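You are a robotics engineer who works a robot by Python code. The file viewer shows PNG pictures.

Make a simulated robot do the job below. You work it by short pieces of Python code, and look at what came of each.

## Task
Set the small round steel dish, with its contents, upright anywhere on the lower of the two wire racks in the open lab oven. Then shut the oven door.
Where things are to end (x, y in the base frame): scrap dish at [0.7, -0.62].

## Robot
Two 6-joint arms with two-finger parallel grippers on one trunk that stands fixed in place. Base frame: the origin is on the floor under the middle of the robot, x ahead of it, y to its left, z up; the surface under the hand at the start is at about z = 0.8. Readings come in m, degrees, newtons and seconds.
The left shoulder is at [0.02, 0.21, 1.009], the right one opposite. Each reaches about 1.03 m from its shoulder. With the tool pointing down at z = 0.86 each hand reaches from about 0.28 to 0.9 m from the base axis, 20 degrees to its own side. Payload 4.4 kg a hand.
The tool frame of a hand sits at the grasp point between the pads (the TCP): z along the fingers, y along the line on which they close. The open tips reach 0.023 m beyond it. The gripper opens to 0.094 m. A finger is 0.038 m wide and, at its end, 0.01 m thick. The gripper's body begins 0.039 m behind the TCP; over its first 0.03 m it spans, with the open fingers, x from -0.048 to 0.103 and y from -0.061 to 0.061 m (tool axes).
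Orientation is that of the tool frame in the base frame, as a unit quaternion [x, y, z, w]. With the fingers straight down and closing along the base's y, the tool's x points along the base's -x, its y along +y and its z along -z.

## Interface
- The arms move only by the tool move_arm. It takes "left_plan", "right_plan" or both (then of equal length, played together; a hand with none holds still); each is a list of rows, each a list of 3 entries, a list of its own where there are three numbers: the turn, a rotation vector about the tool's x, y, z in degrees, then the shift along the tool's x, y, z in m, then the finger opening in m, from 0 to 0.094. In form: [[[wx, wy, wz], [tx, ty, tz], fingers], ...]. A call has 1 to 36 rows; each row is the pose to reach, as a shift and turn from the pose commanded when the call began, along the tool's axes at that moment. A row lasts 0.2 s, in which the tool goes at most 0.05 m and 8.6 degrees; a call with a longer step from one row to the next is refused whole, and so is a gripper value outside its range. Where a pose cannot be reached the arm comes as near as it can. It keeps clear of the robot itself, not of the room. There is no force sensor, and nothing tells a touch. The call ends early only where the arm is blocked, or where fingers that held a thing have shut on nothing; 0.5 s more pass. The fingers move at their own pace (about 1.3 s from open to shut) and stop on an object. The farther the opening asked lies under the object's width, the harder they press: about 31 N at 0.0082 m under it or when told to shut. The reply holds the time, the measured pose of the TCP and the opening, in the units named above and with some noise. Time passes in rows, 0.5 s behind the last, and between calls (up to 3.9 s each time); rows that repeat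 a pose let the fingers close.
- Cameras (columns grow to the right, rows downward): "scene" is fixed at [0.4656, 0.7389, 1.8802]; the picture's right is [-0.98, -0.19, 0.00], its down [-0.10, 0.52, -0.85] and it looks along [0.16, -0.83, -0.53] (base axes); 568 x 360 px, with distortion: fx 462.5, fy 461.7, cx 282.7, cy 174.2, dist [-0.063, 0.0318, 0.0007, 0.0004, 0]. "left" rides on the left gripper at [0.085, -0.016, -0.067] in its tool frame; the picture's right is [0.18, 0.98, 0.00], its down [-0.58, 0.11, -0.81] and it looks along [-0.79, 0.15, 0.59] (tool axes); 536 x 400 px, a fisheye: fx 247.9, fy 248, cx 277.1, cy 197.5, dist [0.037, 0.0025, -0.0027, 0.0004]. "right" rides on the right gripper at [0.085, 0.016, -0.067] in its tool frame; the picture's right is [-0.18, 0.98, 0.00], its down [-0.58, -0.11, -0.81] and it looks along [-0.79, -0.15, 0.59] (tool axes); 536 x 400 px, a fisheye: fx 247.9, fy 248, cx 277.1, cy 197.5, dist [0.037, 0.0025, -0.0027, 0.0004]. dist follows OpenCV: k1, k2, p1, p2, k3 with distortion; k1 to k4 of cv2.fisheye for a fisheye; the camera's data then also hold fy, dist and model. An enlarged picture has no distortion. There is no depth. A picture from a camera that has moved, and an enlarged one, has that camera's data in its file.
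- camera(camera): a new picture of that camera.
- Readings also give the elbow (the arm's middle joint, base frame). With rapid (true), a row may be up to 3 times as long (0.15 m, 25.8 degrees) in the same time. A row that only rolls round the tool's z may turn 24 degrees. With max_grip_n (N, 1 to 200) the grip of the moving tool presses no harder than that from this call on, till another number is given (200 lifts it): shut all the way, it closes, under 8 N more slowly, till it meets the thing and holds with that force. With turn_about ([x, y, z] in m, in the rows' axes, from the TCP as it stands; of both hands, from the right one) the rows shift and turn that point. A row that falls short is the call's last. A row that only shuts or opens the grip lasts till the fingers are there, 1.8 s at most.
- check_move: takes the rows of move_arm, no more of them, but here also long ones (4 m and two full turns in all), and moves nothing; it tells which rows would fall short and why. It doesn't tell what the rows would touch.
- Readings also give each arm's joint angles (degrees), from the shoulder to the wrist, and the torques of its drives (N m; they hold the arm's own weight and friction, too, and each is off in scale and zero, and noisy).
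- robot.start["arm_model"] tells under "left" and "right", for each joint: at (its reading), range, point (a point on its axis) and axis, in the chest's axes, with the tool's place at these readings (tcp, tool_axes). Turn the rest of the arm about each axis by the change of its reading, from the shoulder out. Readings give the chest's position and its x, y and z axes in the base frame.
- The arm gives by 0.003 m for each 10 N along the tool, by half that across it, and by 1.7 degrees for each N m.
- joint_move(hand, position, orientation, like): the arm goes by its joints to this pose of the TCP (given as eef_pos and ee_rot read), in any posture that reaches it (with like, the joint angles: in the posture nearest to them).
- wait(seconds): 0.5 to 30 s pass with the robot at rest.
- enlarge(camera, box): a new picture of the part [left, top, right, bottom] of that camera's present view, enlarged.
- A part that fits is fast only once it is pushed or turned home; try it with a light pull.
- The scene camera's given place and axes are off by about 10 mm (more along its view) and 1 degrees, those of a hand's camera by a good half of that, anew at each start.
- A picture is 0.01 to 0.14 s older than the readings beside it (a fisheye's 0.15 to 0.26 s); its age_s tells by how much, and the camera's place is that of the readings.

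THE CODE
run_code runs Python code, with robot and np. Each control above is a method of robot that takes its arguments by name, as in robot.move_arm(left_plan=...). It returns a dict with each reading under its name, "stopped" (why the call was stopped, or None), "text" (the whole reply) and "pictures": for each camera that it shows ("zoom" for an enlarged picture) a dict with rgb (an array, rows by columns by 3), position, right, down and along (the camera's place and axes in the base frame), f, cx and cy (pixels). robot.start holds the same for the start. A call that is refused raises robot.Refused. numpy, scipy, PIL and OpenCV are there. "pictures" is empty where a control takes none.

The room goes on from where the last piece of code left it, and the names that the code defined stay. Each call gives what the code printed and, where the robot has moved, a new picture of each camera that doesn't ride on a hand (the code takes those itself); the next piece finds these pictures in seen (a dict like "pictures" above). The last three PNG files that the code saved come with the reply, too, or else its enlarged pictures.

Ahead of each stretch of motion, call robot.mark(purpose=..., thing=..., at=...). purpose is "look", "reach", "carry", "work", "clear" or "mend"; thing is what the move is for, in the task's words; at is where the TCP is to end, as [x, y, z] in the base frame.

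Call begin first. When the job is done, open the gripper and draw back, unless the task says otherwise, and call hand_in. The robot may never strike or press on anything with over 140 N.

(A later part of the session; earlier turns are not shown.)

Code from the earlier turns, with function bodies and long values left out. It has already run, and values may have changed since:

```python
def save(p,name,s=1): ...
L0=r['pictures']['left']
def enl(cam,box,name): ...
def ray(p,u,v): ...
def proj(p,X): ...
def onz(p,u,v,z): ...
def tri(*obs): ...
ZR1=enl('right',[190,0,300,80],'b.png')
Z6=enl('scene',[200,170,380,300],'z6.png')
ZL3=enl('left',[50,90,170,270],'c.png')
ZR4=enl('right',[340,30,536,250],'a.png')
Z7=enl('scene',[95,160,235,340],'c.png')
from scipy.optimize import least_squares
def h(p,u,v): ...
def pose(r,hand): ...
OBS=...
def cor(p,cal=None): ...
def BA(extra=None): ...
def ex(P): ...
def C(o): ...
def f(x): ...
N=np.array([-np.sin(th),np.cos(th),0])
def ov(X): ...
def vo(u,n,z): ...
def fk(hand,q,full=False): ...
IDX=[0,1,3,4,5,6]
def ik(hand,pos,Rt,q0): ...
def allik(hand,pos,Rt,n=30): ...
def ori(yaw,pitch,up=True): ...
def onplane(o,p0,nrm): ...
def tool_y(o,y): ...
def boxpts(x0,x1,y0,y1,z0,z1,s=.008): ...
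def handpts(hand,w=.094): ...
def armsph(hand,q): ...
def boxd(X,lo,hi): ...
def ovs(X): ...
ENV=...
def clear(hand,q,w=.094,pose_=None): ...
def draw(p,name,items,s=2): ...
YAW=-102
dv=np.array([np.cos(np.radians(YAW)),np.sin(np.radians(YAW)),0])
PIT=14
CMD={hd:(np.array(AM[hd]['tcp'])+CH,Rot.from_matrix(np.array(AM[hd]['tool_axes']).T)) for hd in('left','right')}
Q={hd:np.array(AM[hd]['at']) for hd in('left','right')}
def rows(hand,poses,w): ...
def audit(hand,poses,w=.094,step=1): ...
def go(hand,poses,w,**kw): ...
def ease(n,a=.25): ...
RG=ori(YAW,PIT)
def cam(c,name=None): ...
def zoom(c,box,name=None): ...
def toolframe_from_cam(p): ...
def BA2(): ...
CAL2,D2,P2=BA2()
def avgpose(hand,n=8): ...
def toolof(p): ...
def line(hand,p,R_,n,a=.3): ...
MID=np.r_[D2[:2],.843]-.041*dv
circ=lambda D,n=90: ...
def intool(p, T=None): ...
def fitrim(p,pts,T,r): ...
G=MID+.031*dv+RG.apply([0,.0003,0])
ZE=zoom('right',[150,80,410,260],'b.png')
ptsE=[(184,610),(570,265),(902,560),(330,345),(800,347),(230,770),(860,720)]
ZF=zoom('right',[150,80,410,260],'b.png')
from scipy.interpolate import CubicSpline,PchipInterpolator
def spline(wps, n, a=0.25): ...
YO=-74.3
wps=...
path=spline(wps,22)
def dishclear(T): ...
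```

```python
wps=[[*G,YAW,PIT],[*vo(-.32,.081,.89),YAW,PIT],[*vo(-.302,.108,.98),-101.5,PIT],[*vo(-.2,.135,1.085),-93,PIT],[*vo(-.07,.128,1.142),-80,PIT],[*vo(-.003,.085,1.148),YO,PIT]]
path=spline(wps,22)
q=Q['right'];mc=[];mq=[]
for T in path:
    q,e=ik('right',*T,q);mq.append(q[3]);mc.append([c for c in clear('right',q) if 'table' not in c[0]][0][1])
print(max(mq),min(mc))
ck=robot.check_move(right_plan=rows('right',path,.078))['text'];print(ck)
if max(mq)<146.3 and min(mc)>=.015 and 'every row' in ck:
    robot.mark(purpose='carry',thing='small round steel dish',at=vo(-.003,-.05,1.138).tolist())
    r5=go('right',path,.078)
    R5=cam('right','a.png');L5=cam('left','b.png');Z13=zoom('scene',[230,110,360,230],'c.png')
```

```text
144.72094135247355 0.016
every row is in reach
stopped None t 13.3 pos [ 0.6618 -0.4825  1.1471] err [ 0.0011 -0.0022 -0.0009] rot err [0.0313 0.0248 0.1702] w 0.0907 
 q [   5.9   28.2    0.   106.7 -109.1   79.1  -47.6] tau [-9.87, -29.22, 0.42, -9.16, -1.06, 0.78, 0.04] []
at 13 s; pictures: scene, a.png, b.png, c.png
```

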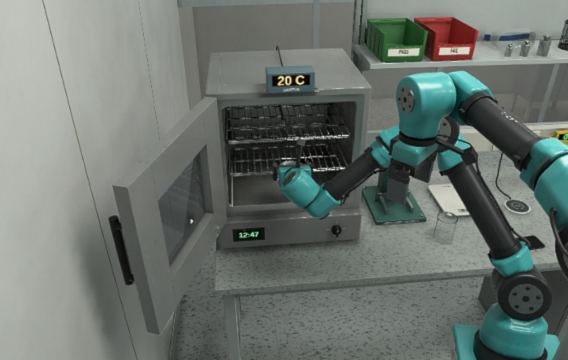

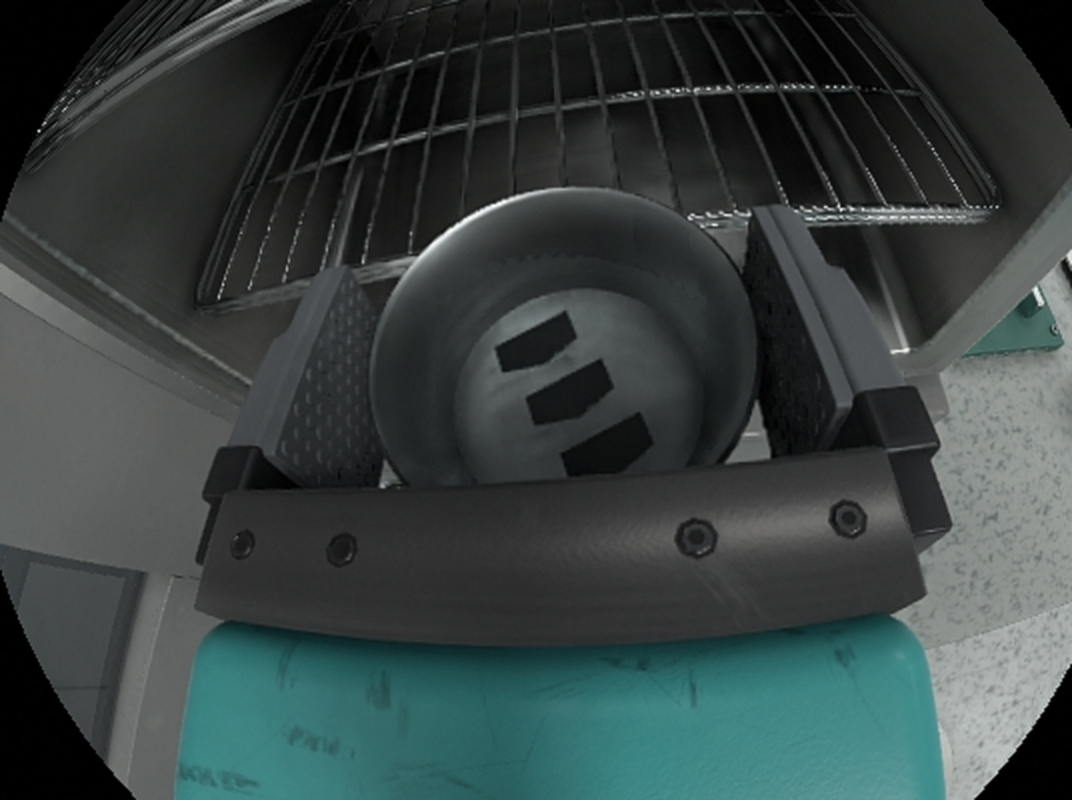

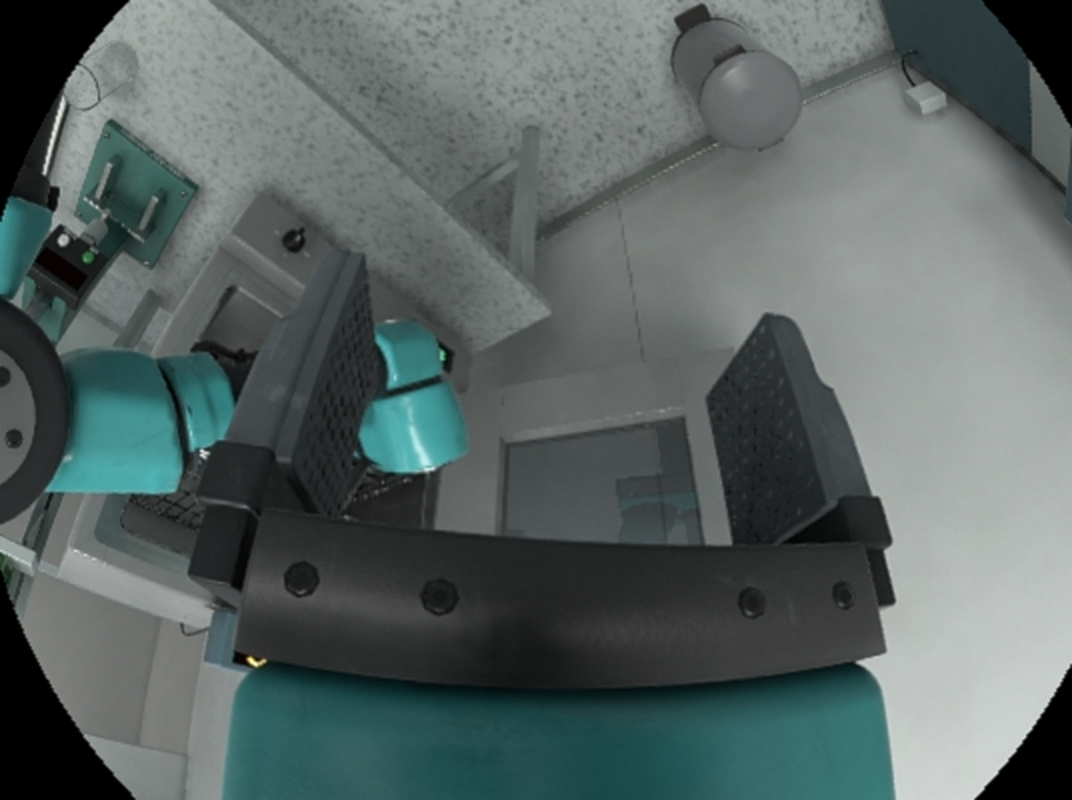

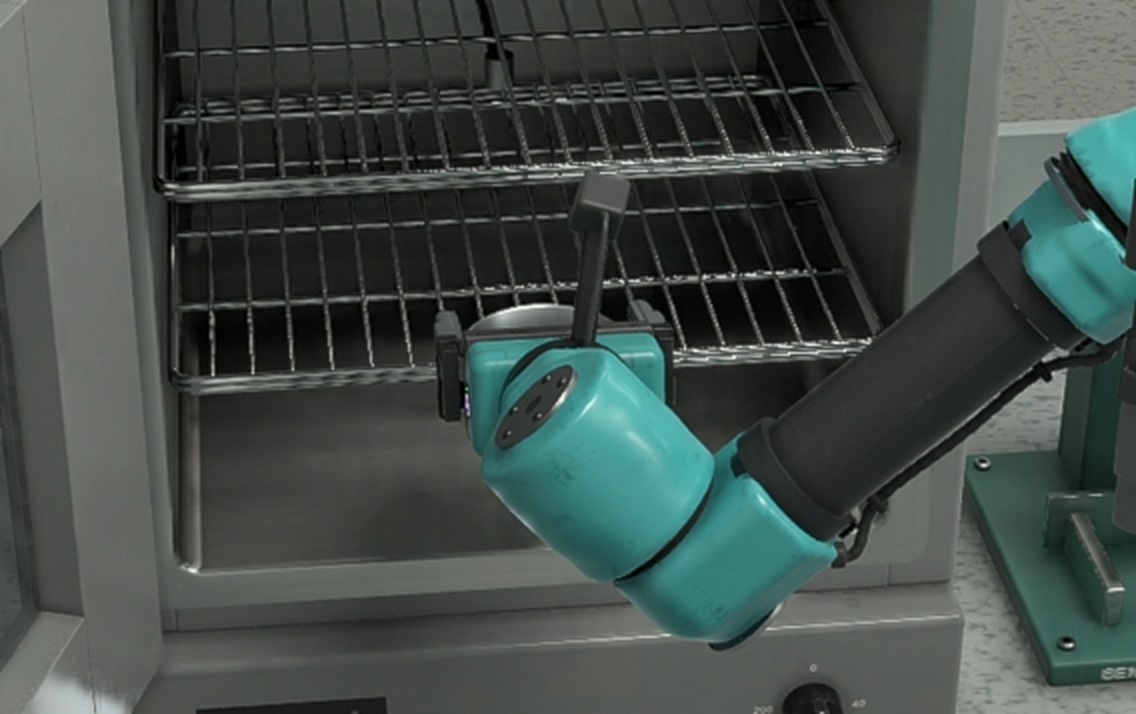

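```python
ZG=zoom('right',[335,20,520,130],'a.png')
ZH=zoom('right',[85,60,240,170],'b.png')
ZI=zoom('right',[15,0,170,100],'c.png')
```

```text
at 13 s; pictures: a.png, b.png, c.png
```

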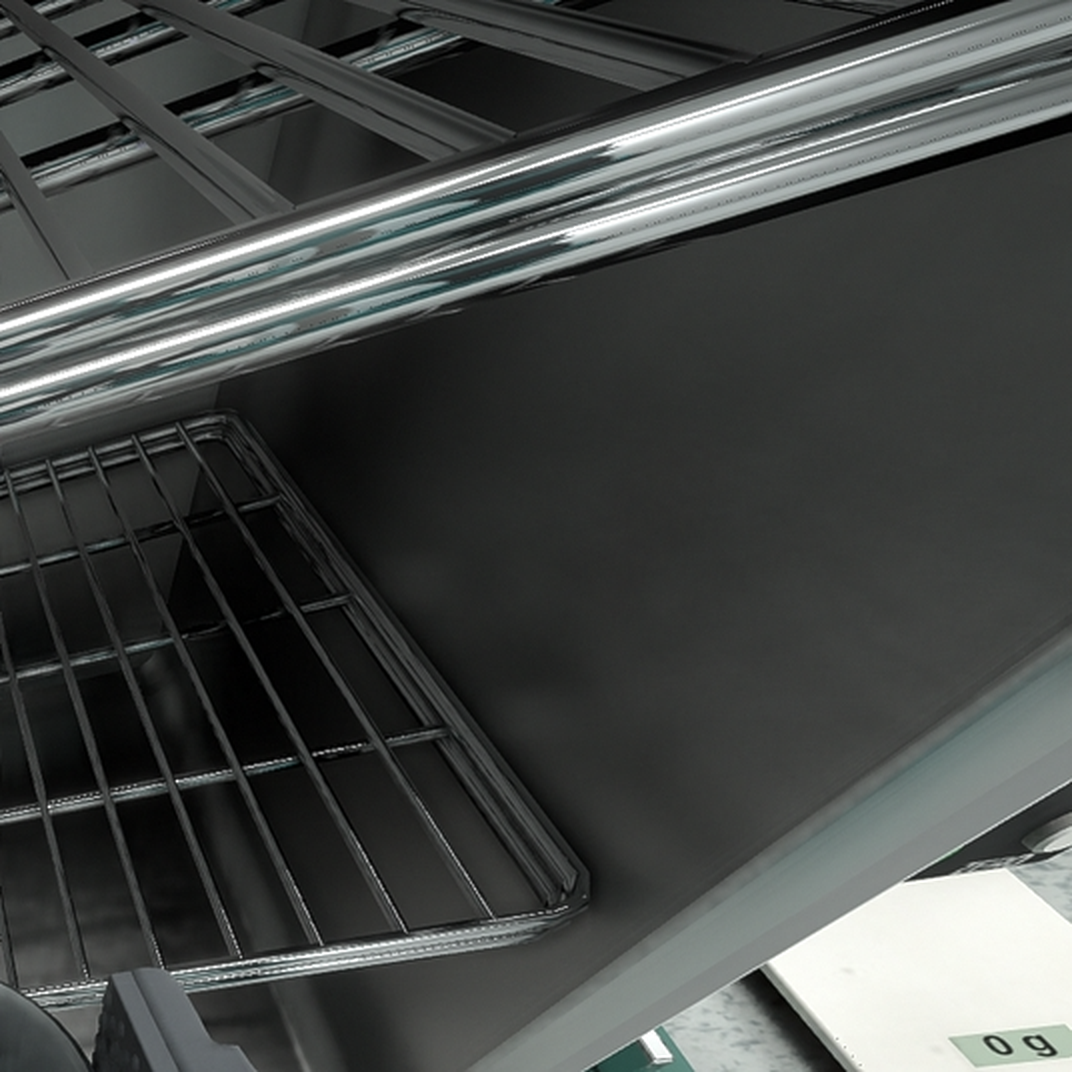

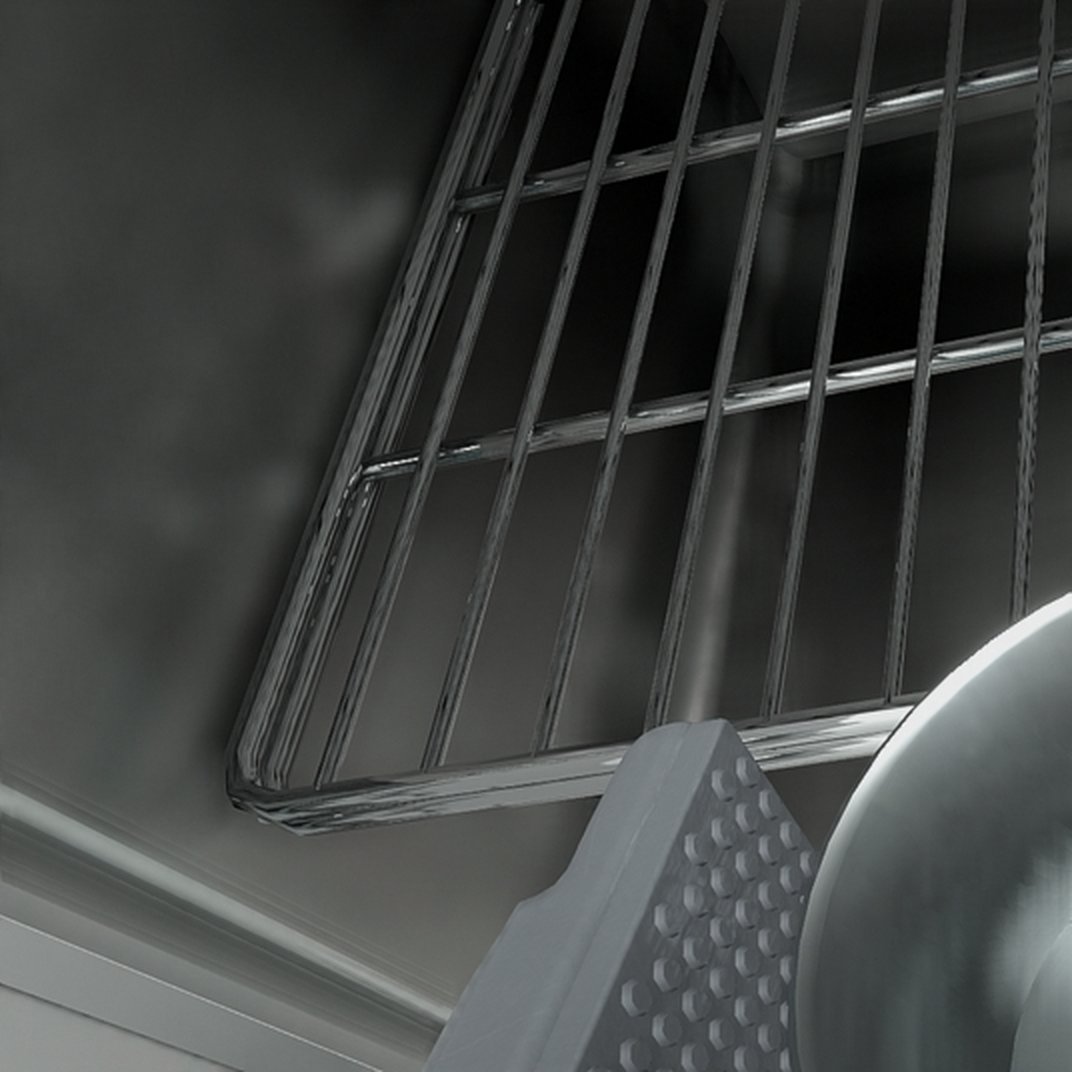

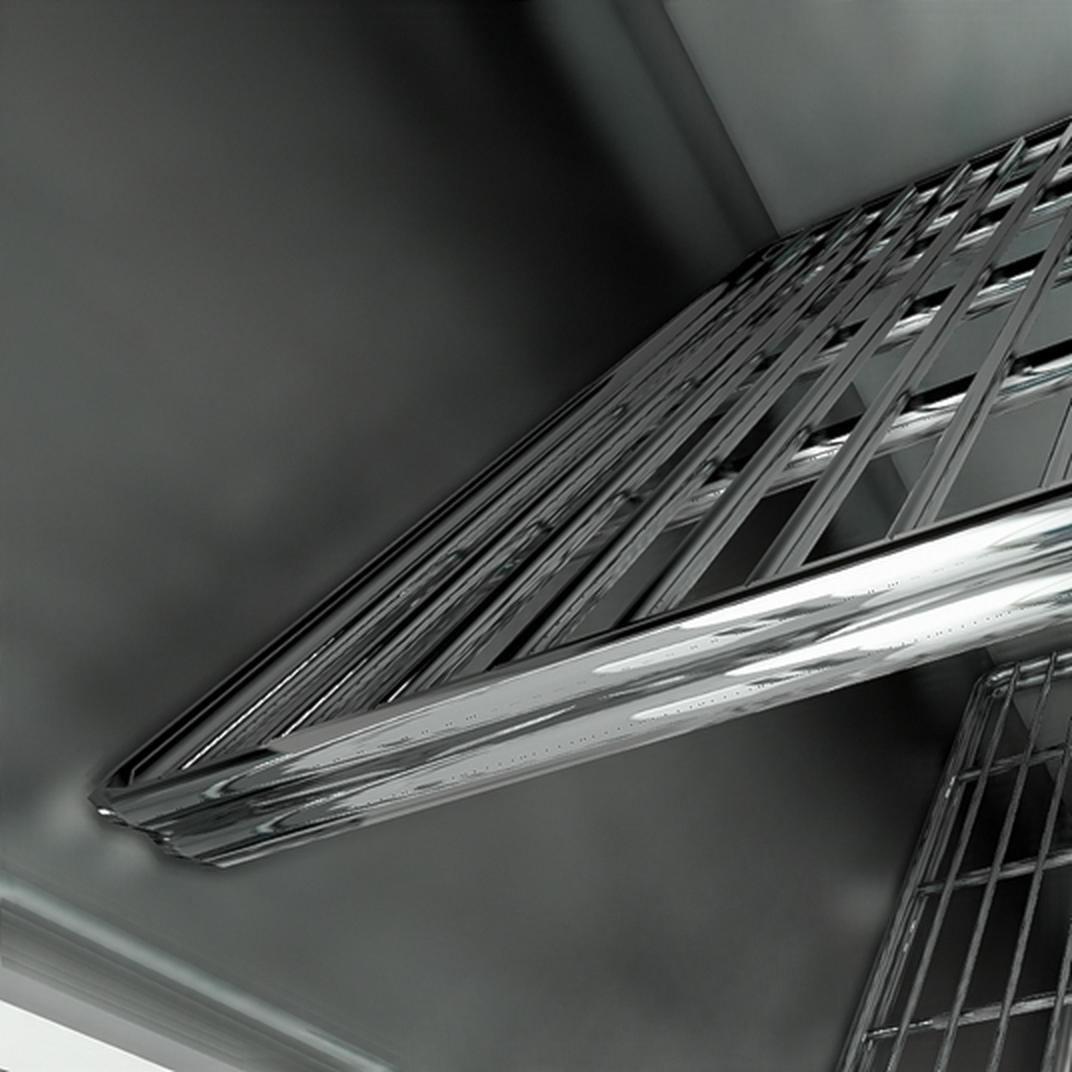

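```python
T5=CMD['right']
for nm,(g,hh,ii) in(('read',(cor(ZG),cor(ZH),cor(ZI))),('cmd',(intool(ZG,T5),intool(ZH,T5),intool(ZI,T5)))):
    print(nm,ov(g['position']))
    for n,o in(('low_w1',h(g,489,918)),('low_wN',h(hh,323,789))):
        X,e=tri(o,*[C(a) for a in OBS[n]]);print(n,ov(X),e)
    for z in(1.088,1.092,1.096):
        a,b=ov(onz(*h(g,489,918),z)),ov(onz(*h(hh,323,789),z));c,d=ov(onz(*h(g,380,745),z)),ov(onz(*h(hh,429,458),z));print(z,a,b,b[0]-a[0],d[0]-c[0])
    for nn in(0,-.004):
      print('up',[ (lambda a,d:round(float((a+d*((vo(0,nn,0)-a)@N)/(d@N))[2]),4))(*ray(*o)) for o in(h(g,520,135),h(ii,700,603),h(g,560,277),h(ii,700,722),h(g,320,944),h(g,320,977))])
```

```text
read [-0.0176  0.1275  1.2386]
low_w1 [-0.1774 -0.0039  1.0918] [0.0009, 0.0003, 0.001, 0.0015]
low_wN [ 0.1743 -0.0012  1.0927] [0.0012, 0.001, 0.0009]
1.088 [-0.1814 -0.0083  1.088 ] [ 0.1795 -0.0037  1.088 ] 0.3609536720952039 0.36040169252254106
1.092 [-0.1771 -0.0046  1.092 ] [ 0.1743 -0.0002  1.092 ] 0.35136943968256296 0.3508321165628482
1.096 [-0.1727 -0.001   1.096 ] [0.1691 0.0033 1.096 ] 0.34178520726992223 0.3412625406031552
up [1.2137, 1.2129, 1.2034, 1.2029, 1.0966, 1.0824]
up [1.2129, 1.2121, 1.2023, 1.2017, 1.0921, 1.0775]
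cmd [-0.0183  0.1293  1.2398]
low_w1 [-0.1776 -0.0023  1.0928] [0.0002, 0.0006, 0.0009, 0.001]
low_wN [ 0.1742 -0.0006  1.0932] [0.0011, 0.001, 0.0013]
1.088 [-0.1831 -0.0069  1.088 ] [ 0.181  -0.0039  1.088 ] 0.36406359821095147 0.36357212710484954
1.092 [-0.1787 -0.0033  1.092 ] [ 0.1758 -0.0004  1.092 ] 0.3544720237531873 0.35399350088396264
1.096 [-0.1744  0.0003  1.096 ] [0.1705 0.0031 1.096 ] 0.3448804492954233 0.3444148746630757
up [1.2144, 1.214, 1.2039, 1.2039, 1.0953, 1.0809]
up [1.2136, 1.2132, 1.2028, 1.2028, 1.0908, 1.0759]
at 13 s; pictures: none, as the robot has not moved
```

```python
RO=ori(YO,PIT)
ns=[.081,.069,.051,.029,.007,-.013,-.029,-.041,-.047,-.049,-.049,-.049,-.049]
zs=[1.148,1.148,1.148,1.148,1.1475,1.147,1.1465,1.146,1.1445,1.142,1.1395,1.138,1.137]
path=[(vo(-.003,n,z),RO) for n,z in zip(ns,zs)]
audit('right',path,step=2)
r6=go('right',path,.078)
R6=cam('right','a.png');ZJ=zoom('right',[150,80,410,260],'b.png');Z14=zoom('scene',[245,105,335,190],'c.png')
```

```text
0 [-0.003  0.081  1.148] 0.004 0.0 [   6   28  107 -109   79  -48] 0.0 [('low/finger', 0.065), ('up/finger', 0.065)]
2 [-0.003  0.051  1.148] 0.018 0.0 [   9   29  104 -111   76  -49] 0.0 [('low/finger', 0.041), ('up/finger', 0.047)]
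4 [-0.003  0.007  1.148] 0.022 0.0 [  12   30   99 -112   73  -51] 0.0 [('low/finger', 0.029), ('up/finger', 0.036)]
6 [-0.003 -0.029  1.146] 0.016 0.0 [  15   31   95 -114   69  -53] 0.0 [('up/body', 0.018), ('low/motor', 0.021)]
8 [-0.003 -0.047  1.144] 0.006 0.0 [  17   32   93 -114   68  -54] 0.0 [('low/motor', 0.012), ('up/body', 0.015)]
10 [-0.003 -0.049  1.14 ] 0.002 0.0 [  17   33   93 -114   68  -54] 0.0 [('low/motor', 0.007), ('up/cam', 0.014)]
12 [-0.003 -0.049  1.137] 0.001 0.0 [  17   33   93 -115   68  -53] 0.0 [('low/motor', 0.005), ('up/cam', 0.012)]
stopped None t 16.2 pos [ 0.6973 -0.6082  1.1374] err [0.0004 0.0011 0.0004] rot err [-0.1513  0.05    0.2285] w 0.0907 
 q [  16.9   32.8    0.    92.8 -114.7   67.8  -53.3] tau [-10.28, -32.71, 0.14, -10.18, -0.92, 0.78, 0.04] []
at 16 s; pictures: scene, a.png, b.png, c.png
```

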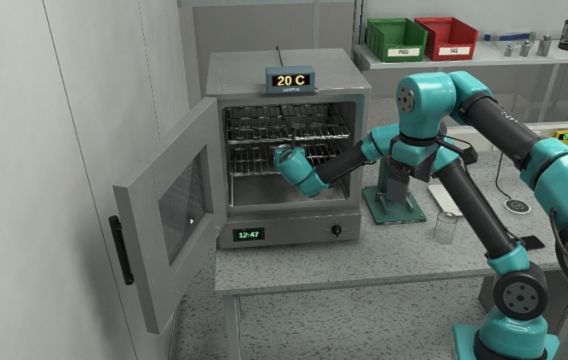

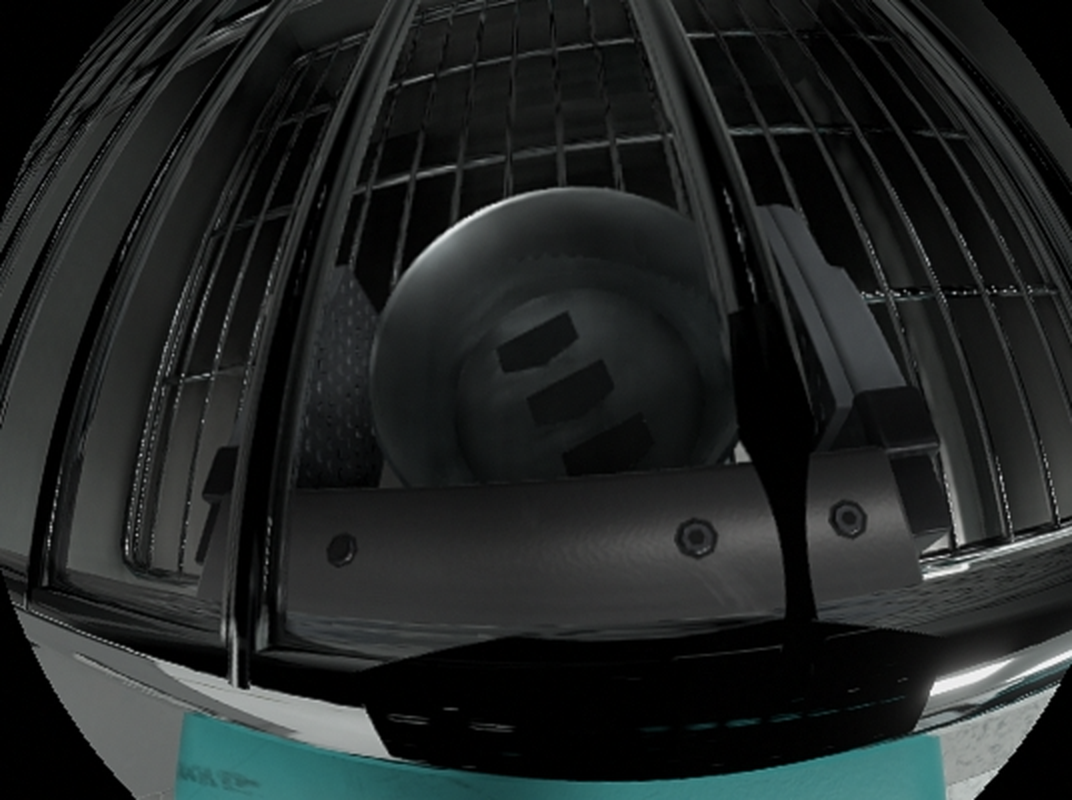

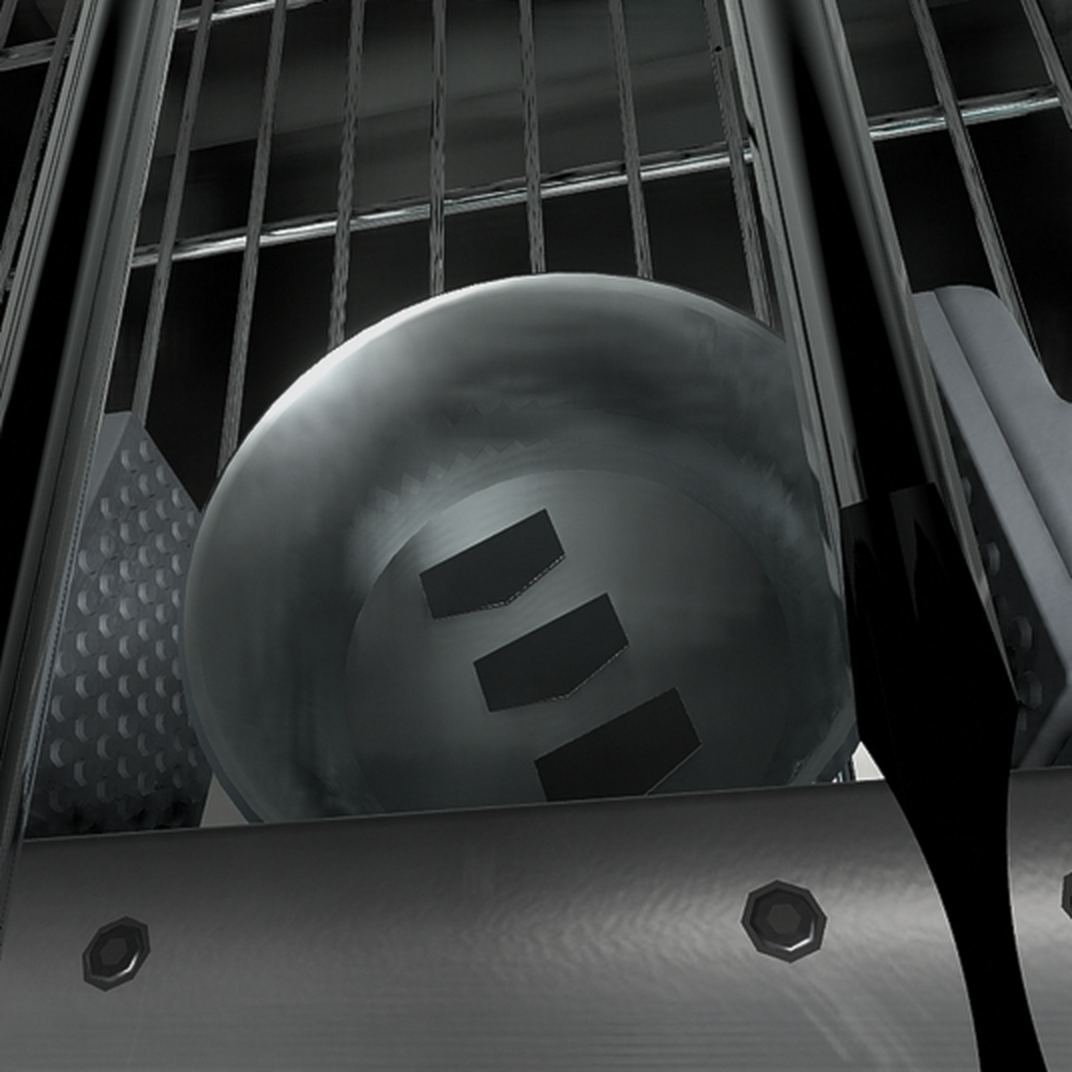

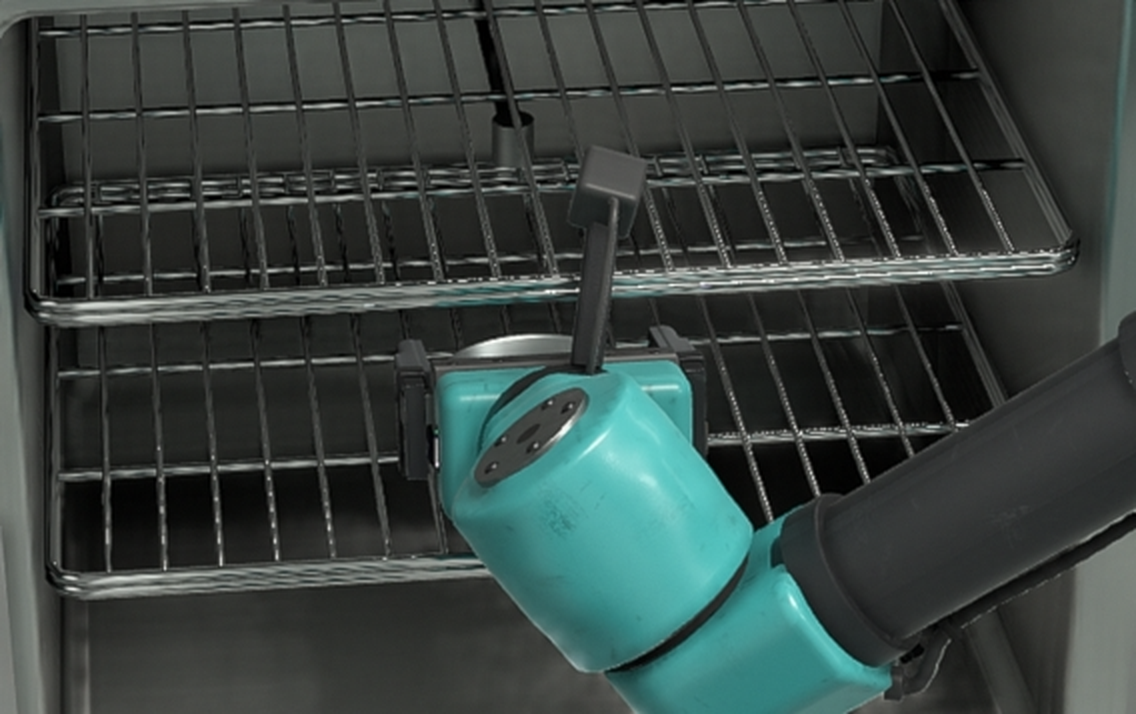

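```python
T6=CMD['right'];j=intool(ZJ,T6)
for z in(1.088,1.091,1.094):
    a,b=ov(onz(*h(j,165,255),z)),ov(onz(*h(j,954,116),z));print(z,(a[0]-b[0])/8)
# scrap height, by its known length
print(np.linalg.norm(P2['s1a']-P2['s2b']),np.linalg.norm(P2['s1a']-P2['s1b']))
f_=intool(ZF,(G,RG))
for z in(.801,.803,.805): print(z,np.linalg.norm(onz(*h(f_,418,575),z)-onz(*h(f_,607,593),z)))
print(fitrim(ZJ,[(182,620),(570,272),(330,350),(750,318),(225,775)],T6,.046))
```

```text
1.088 0.02249389539385146
1.091 0.022014711962625597
1.094 0.02153552853139968
0.03344988172226939 0.025023893814697305
0.801 0.034308225569371645
0.803 0.03379549832039239
0.805 0.03328277107141314
(array([ 0.7006, -0.6195,  1.1321]), array([-0.0021, -0.0008,  0.0118]), np.float64(8.329101348195089e-05))
at 16 s; pictures: none, as the robot has not moved
```

```python
OUT=vo(-.003,.09,1.147)
robot.mark(purpose='clear',thing='small round steel dish',at=OUT.tolist())
ns=[-.049,-.046,-.039,-.027,-.008,.018,.046,.07,.085,.09]
zs=[1.137,1.137,1.1375,1.139,1.141,1.143,1.145,1.146,1.147,1.147]
r7=go('right',[(vo(-.003,n,z),RO) for n,z in zip(ns,zs)],.094)
R7=cam('right','a.png');ZK=zoom('right',[200,10,350,130],'b.png');Z15=zoom('scene',[245,105,335,190],'c.png')
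```

```text
stopped None t 18.7 pos [ 0.6612 -0.4765  1.1451] err [ 0.0019 -0.0011 -0.0019] rot err [-0.1513  0.05    0.2285] w 0.0939 
 q [   5.5   28.3    0.   107.4 -109.    79.6  -47. ] tau [-10.11, -28.21, 0.06, -8.9, -0.78, 0.79, 0.0] []
at 19 s; pictures: scene, a.png, b.png, c.png
```

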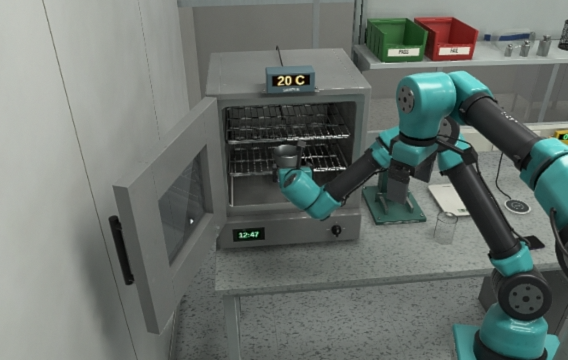

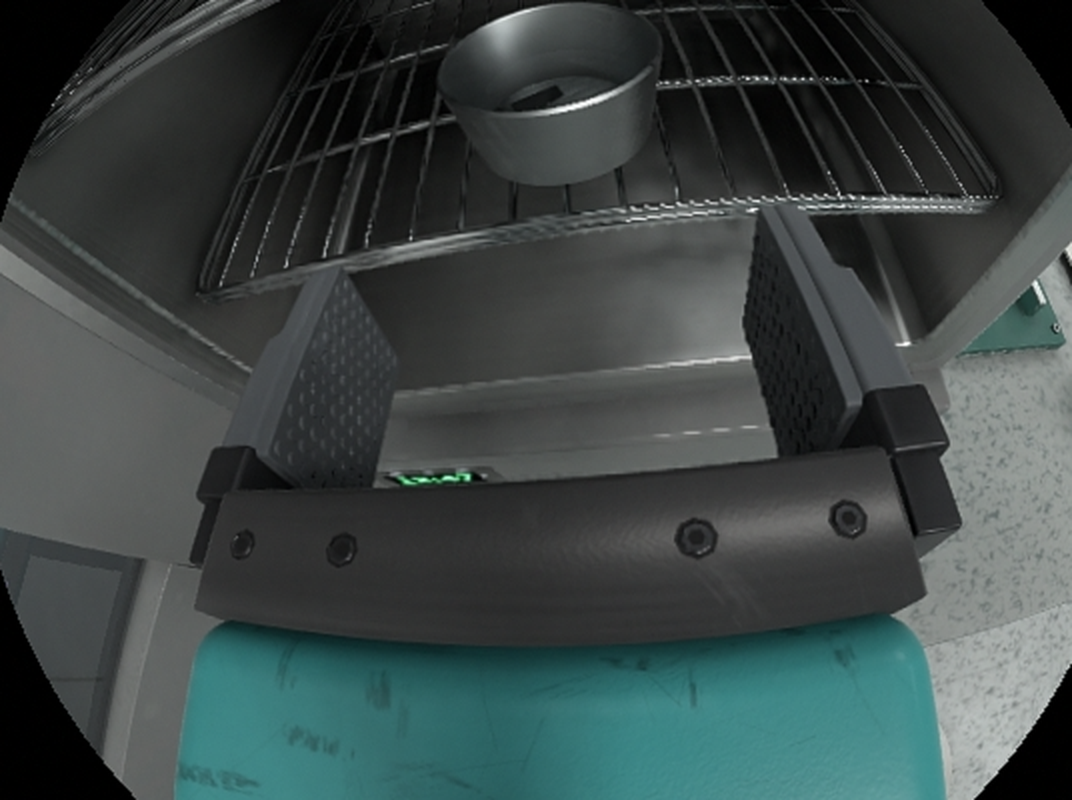

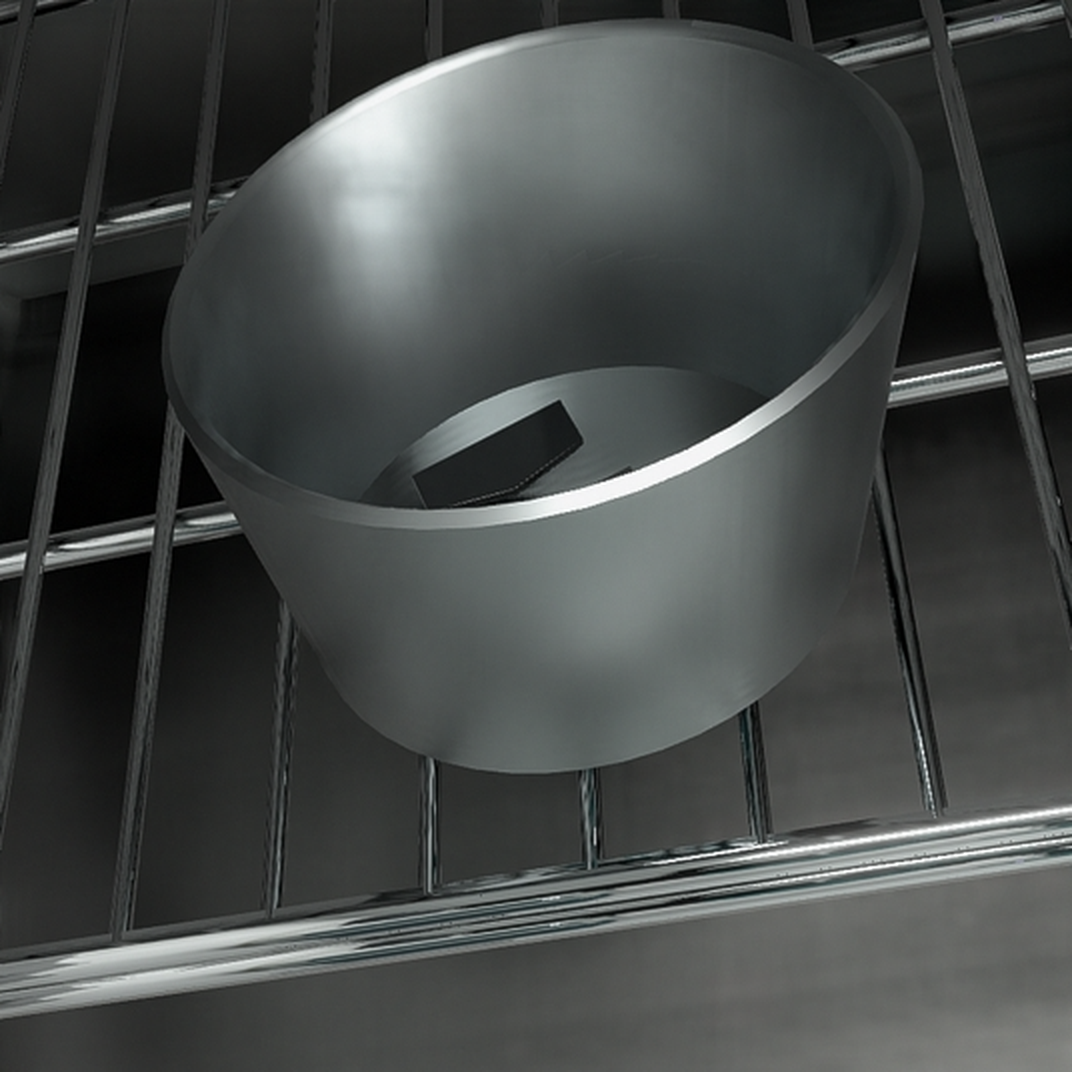

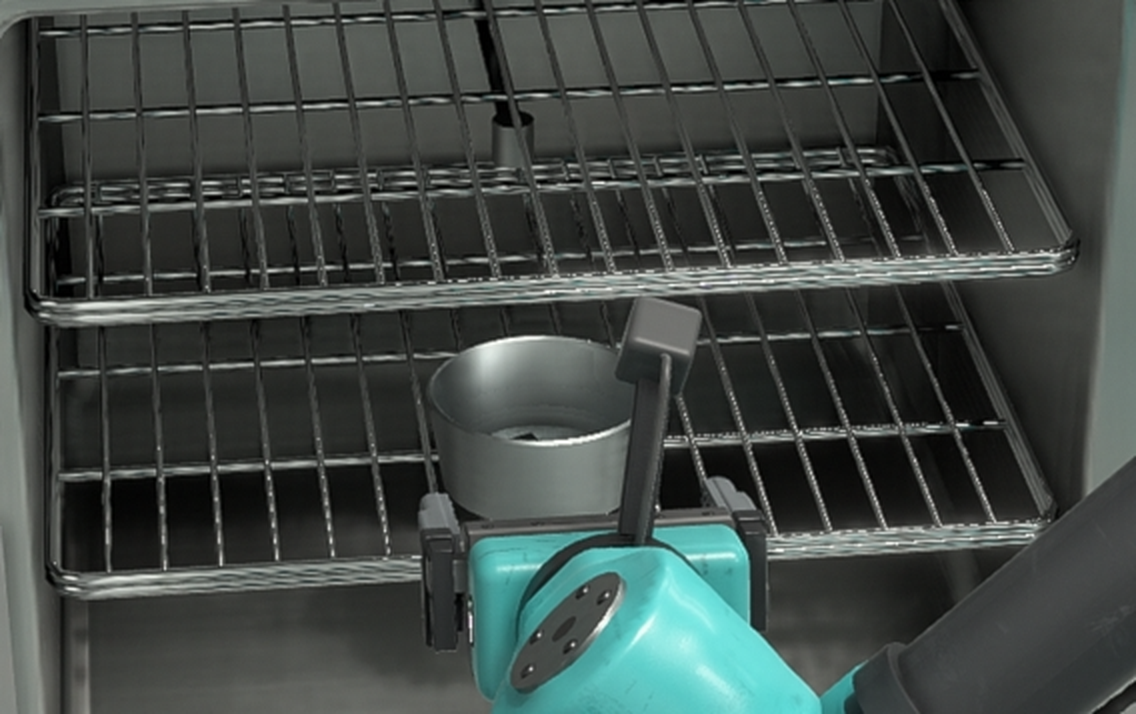

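```python
T7=CMD['right']
q_=intool(ZK,T7)
pts=[(163,345),(660,18),(923,190),(430,530),(330,115),(830,62),(780,418)]
s=least_squares(lambda x:[np.linalg.norm(onz(*h(q_,*a),x[2])[:2]-x[:2])-.046 for a in pts],[.7,-.62,1.13]);print('dish',s.x,np.abs(s.fun).max())
P=P2
dd=P['door_bf']-P['door_bh'];dd[2]=0;print('door len',np.linalg.norm(dd));dd/=np.linalg.norm(dd);dn=np.array([dd[1],-dd[0],0]);print('door dir',np.degrees(np.arctan2(dd[1],dd[0])))
for nm,o in[('top inner',h(Z7,424,109)),('top outer',h(Z7,362,99)),('bot outer',h(Z7,499,679))]:
    X=onplane(o,P['door_bf'],dd);print(nm,X,(X-P['door_bf'])@dn)
for b in(.02,.04,.06):
    a=onplane(h(Z7,365,228),P['door_bf']-b*dd,dd);c=onplane(h(Z7,427,484),P['door_bf']-b*dd,dd);print(b,a,c,(a[2]+c[2])/2,(a-P['door_bf'])@dn-.035)
# wall: skirting foot on the floor
for o in[h(L0,560,217),h(L0,850,72),h(ZR4,420,580)]: print('wall foot',onz(*C(o),0),ov(onz(*C(o),0)))
ZM=zoom('right',[60,140,150,300],'a.png');ZN=zoom('right',[420,140,500,230],'b.png');ZO=zoom('left',[190,165,255,235],'c.png')
```

```text
dish [ 0.6989 -0.6166  1.1357] 0.000522995303459825
door len 0.49088673773215596
door dir 85.80791256338324
top inner [0.9176 0.0256 1.3737] 0.0004172580364350816
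top outer [0.9529 0.023  1.3744] 0.03587066476633259
bot outer [0.9521 0.0231 0.9321] 0.03506957759509525
0.02 [0.9847 0.0007 1.2714] [0.9851 0.0006 1.076 ] 1.1737238935556964 0.03421146564070797
0.04 [ 0.9994 -0.0205  1.2541] [ 0.9998 -0.0205  1.0531] 1.153571835205099 0.05040222168072936
0.06 [ 1.0141 -0.0416  1.2367] [ 1.0145 -0.0416  1.0301] 1.133419776854502 0.06659297772075075
wall foot [ 1.179  -0.3619  0.    ] [0.528  0.0586 0.    ]
wall foot [ 0.9038  0.6626 -0.    ] [ 0.5403  1.1194 -0.    ]
wall foot [ 1.1228 -0.1297  0.    ] [0.5368 0.2974 0.    ]
at 19 s; pictures: a.png, b.png, c.png
```

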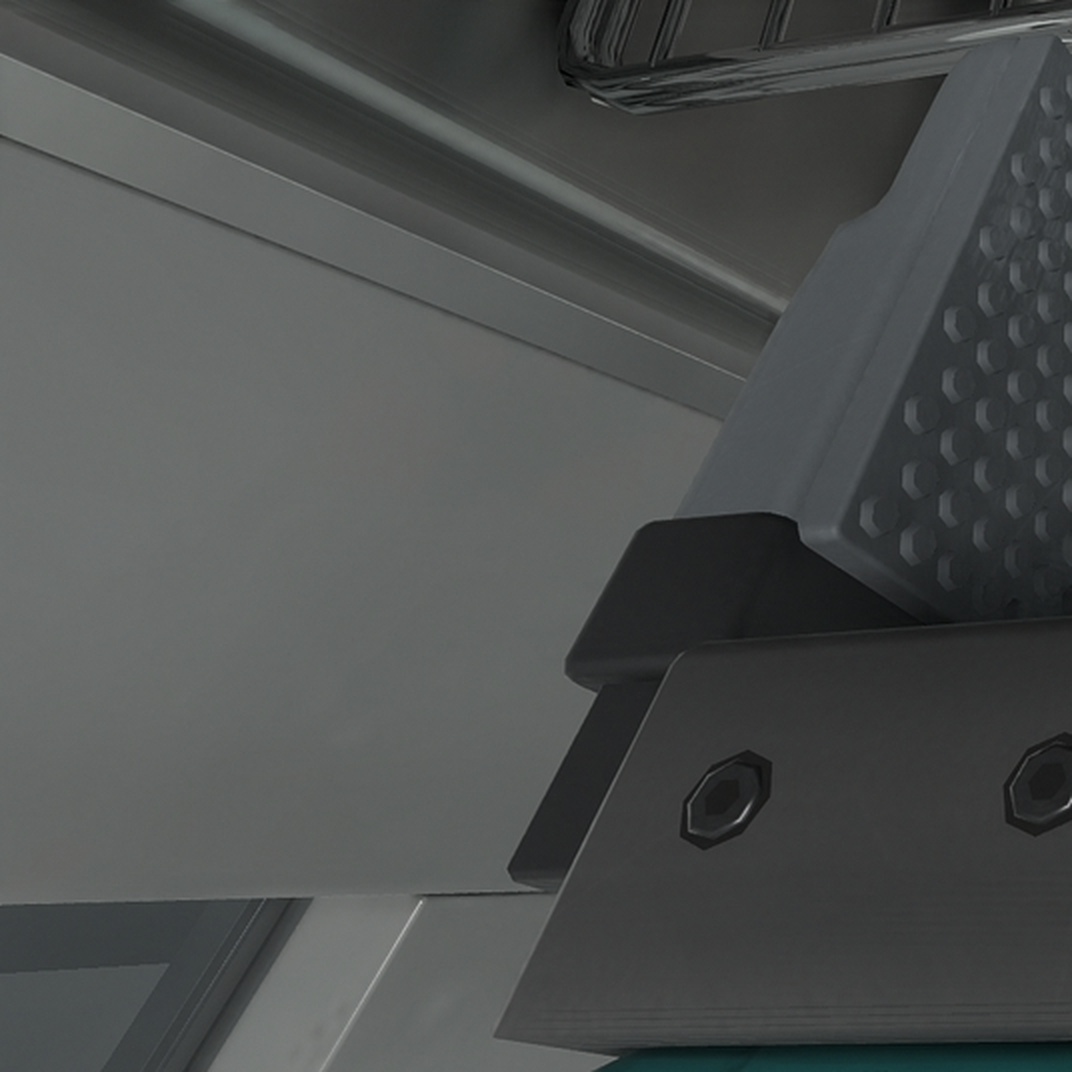

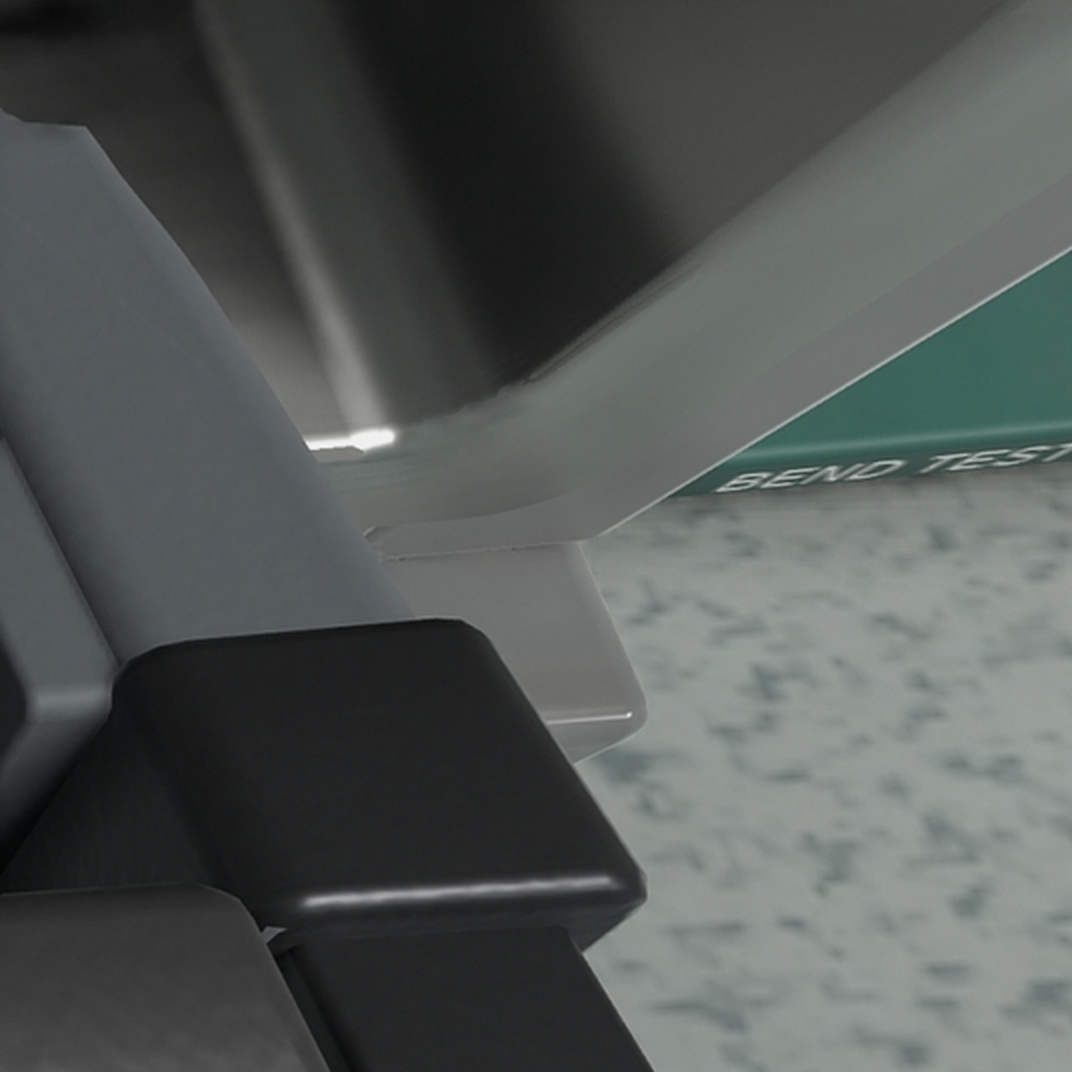

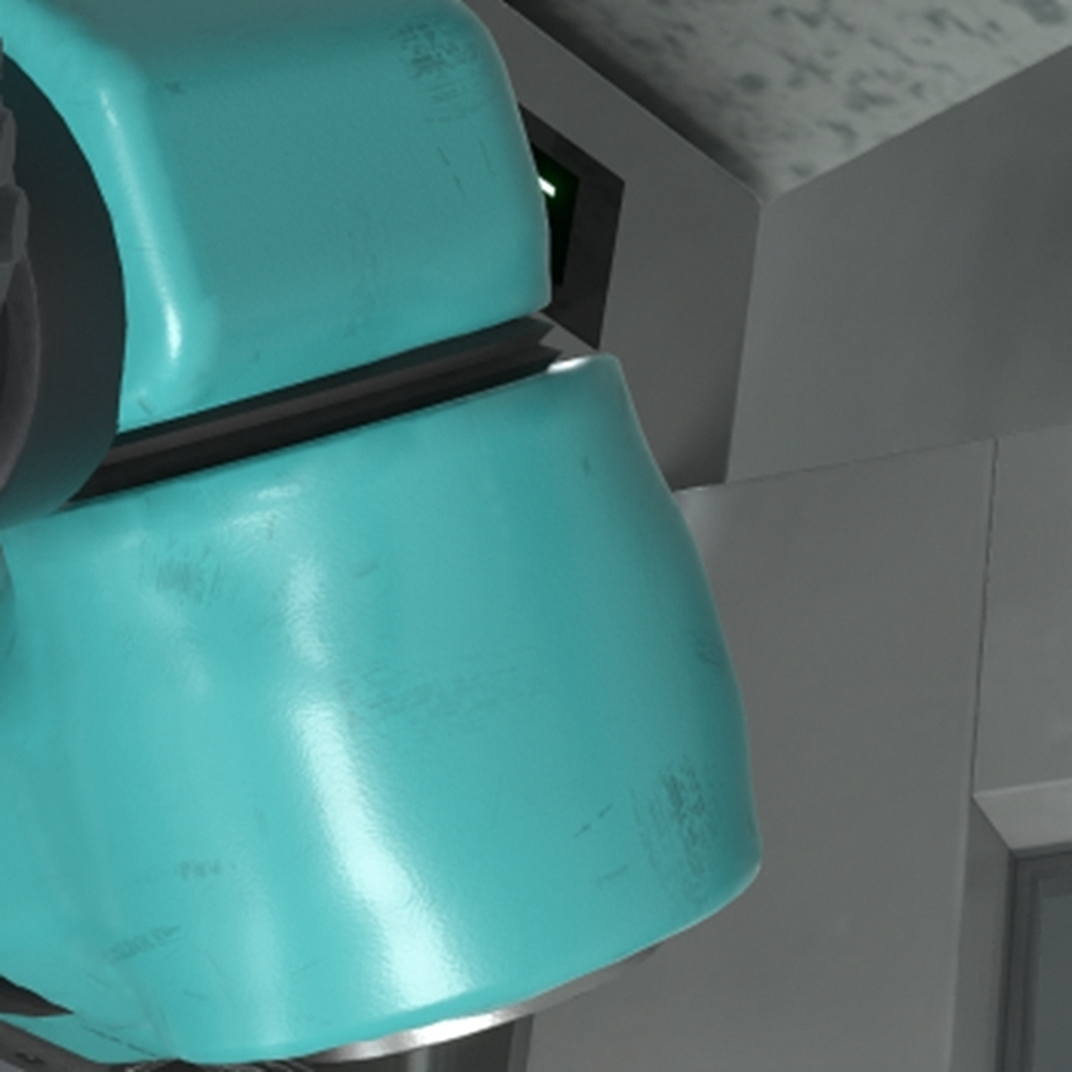

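```python
X,e=tri(C(h(ZN,582,541)),C(h(Z6,949,207)),C(h(ZL3,629,284)),C((ZR1,249,370)));print(ov(X),e)
X,e=tri(C(h(ZM,424,897)),*[C(o) for o in OBS['win_bh']]);print(ov(X),e)
# closed door: inner face n0, spans u -0.247..0.244
n0=.010
cl=np.array([[.244,n0],[-.247,n0]]);op=np.array([ov(P['door_bh'])[:2],ov(P['door_bf'])[:2]])
A0=180-np.degrees(np.arctan2(*(op[1]-op[0])[::-1]));print(A0)
R2d=lambda a:np.array([[np.cos(np.radians(a)),-np.sin(np.radians(a))],[np.sin(np.radians(a)),np.cos(np.radians(a))]])
H=np.linalg.solve(np.eye(2)-R2d(-A0),op[0]-R2d(-A0)@cl[0]);print('hinge',H,vo(*H,0))
def dpt(a,u,n,z): return vo(*(H+R2d(-a)@(np.array([u,n])-H)),z)
print('outer corner',dpt(A0,-.247,n0+.035,1),'handle',dpt(A0,-.207,n0+.085,1.15))
for yaw in(-35,-45,-55,-60):
  for up in(True,False):
    for z in (1.0,1.31):
      d_=np.array([np.cos(np.radians(yaw)),np.sin(np.radians(yaw)),0]);l_=np.array([-d_[1],d_[0],0])
      tcp=dpt(A0,-.247,n0+.035,z)+l_*.025+d_*.005
      print(yaw,up,tcp,[np.round(q[IDX]).astype(int).tolist() for q in allik('left',tcp,ori(yaw,0,up),10)])
```

```text
[-0.252   0.0133  0.9302] [0.0012, 0.0003, 0.0012, 0.0001]
[0.2473 0.1329 1.0299] [0.0003, 0.0004, 0.0005]
109.89208743661676
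hinge [0.2398 0.0361] [ 0.9076 -0.4616  0.    ]
outer corner [0.9521 0.0232 1.    ] handle [ 0.999  -0.0203  1.15  ]
-35 True [0.9705 0.0408 1.    ] [[-4, 73, 33, 95, 29, 61], [-8, 71, 57, -49, -35, -159]]
-35 True [0.9705 0.0408 1.31  ] []
-35 False [0.9705 0.0408 1.    ] [[-4, 73, 33, 95, 29, -119], [-8, 70, 57, -48, -35, 21]]
-35 False [0.9705 0.0408 1.31  ] []
-45 True [0.9733 0.0374 1.    ] [[-4, 78, 20, 78, 39, 80], [-4, 74, 50, -70, -40, -140]]
-45 True [0.9733 0.0374 1.31  ] []
-45 False [0.9733 0.0374 1.    ] [[-4, 78, 20, 78, 39, -100], [-4, 74, 50, -70, -40, 40]]
-45 False [0.9733 0.0374 1.31  ] []
-55 True [0.9754 0.0335 1.    ] [[-2, 83, 29, -93, -49, -117]]
-55 True [0.9754 0.0335 1.31  ] []
-55 False [0.9754 0.0335 1.    ] [[-2, 83, 29, -93, -49, 63]]
-55 False [0.9754 0.0335 1.31  ] []
-60 True [0.9762 0.0314 1.    ] []
-60 True [0.9762 0.0314 1.31  ] []
-60 False [0.9762 0.0314 1.    ] []
-60 False [0.9762 0.0314 1.31  ] []
at 19 s; pictures: none, as the robot has not moved
```

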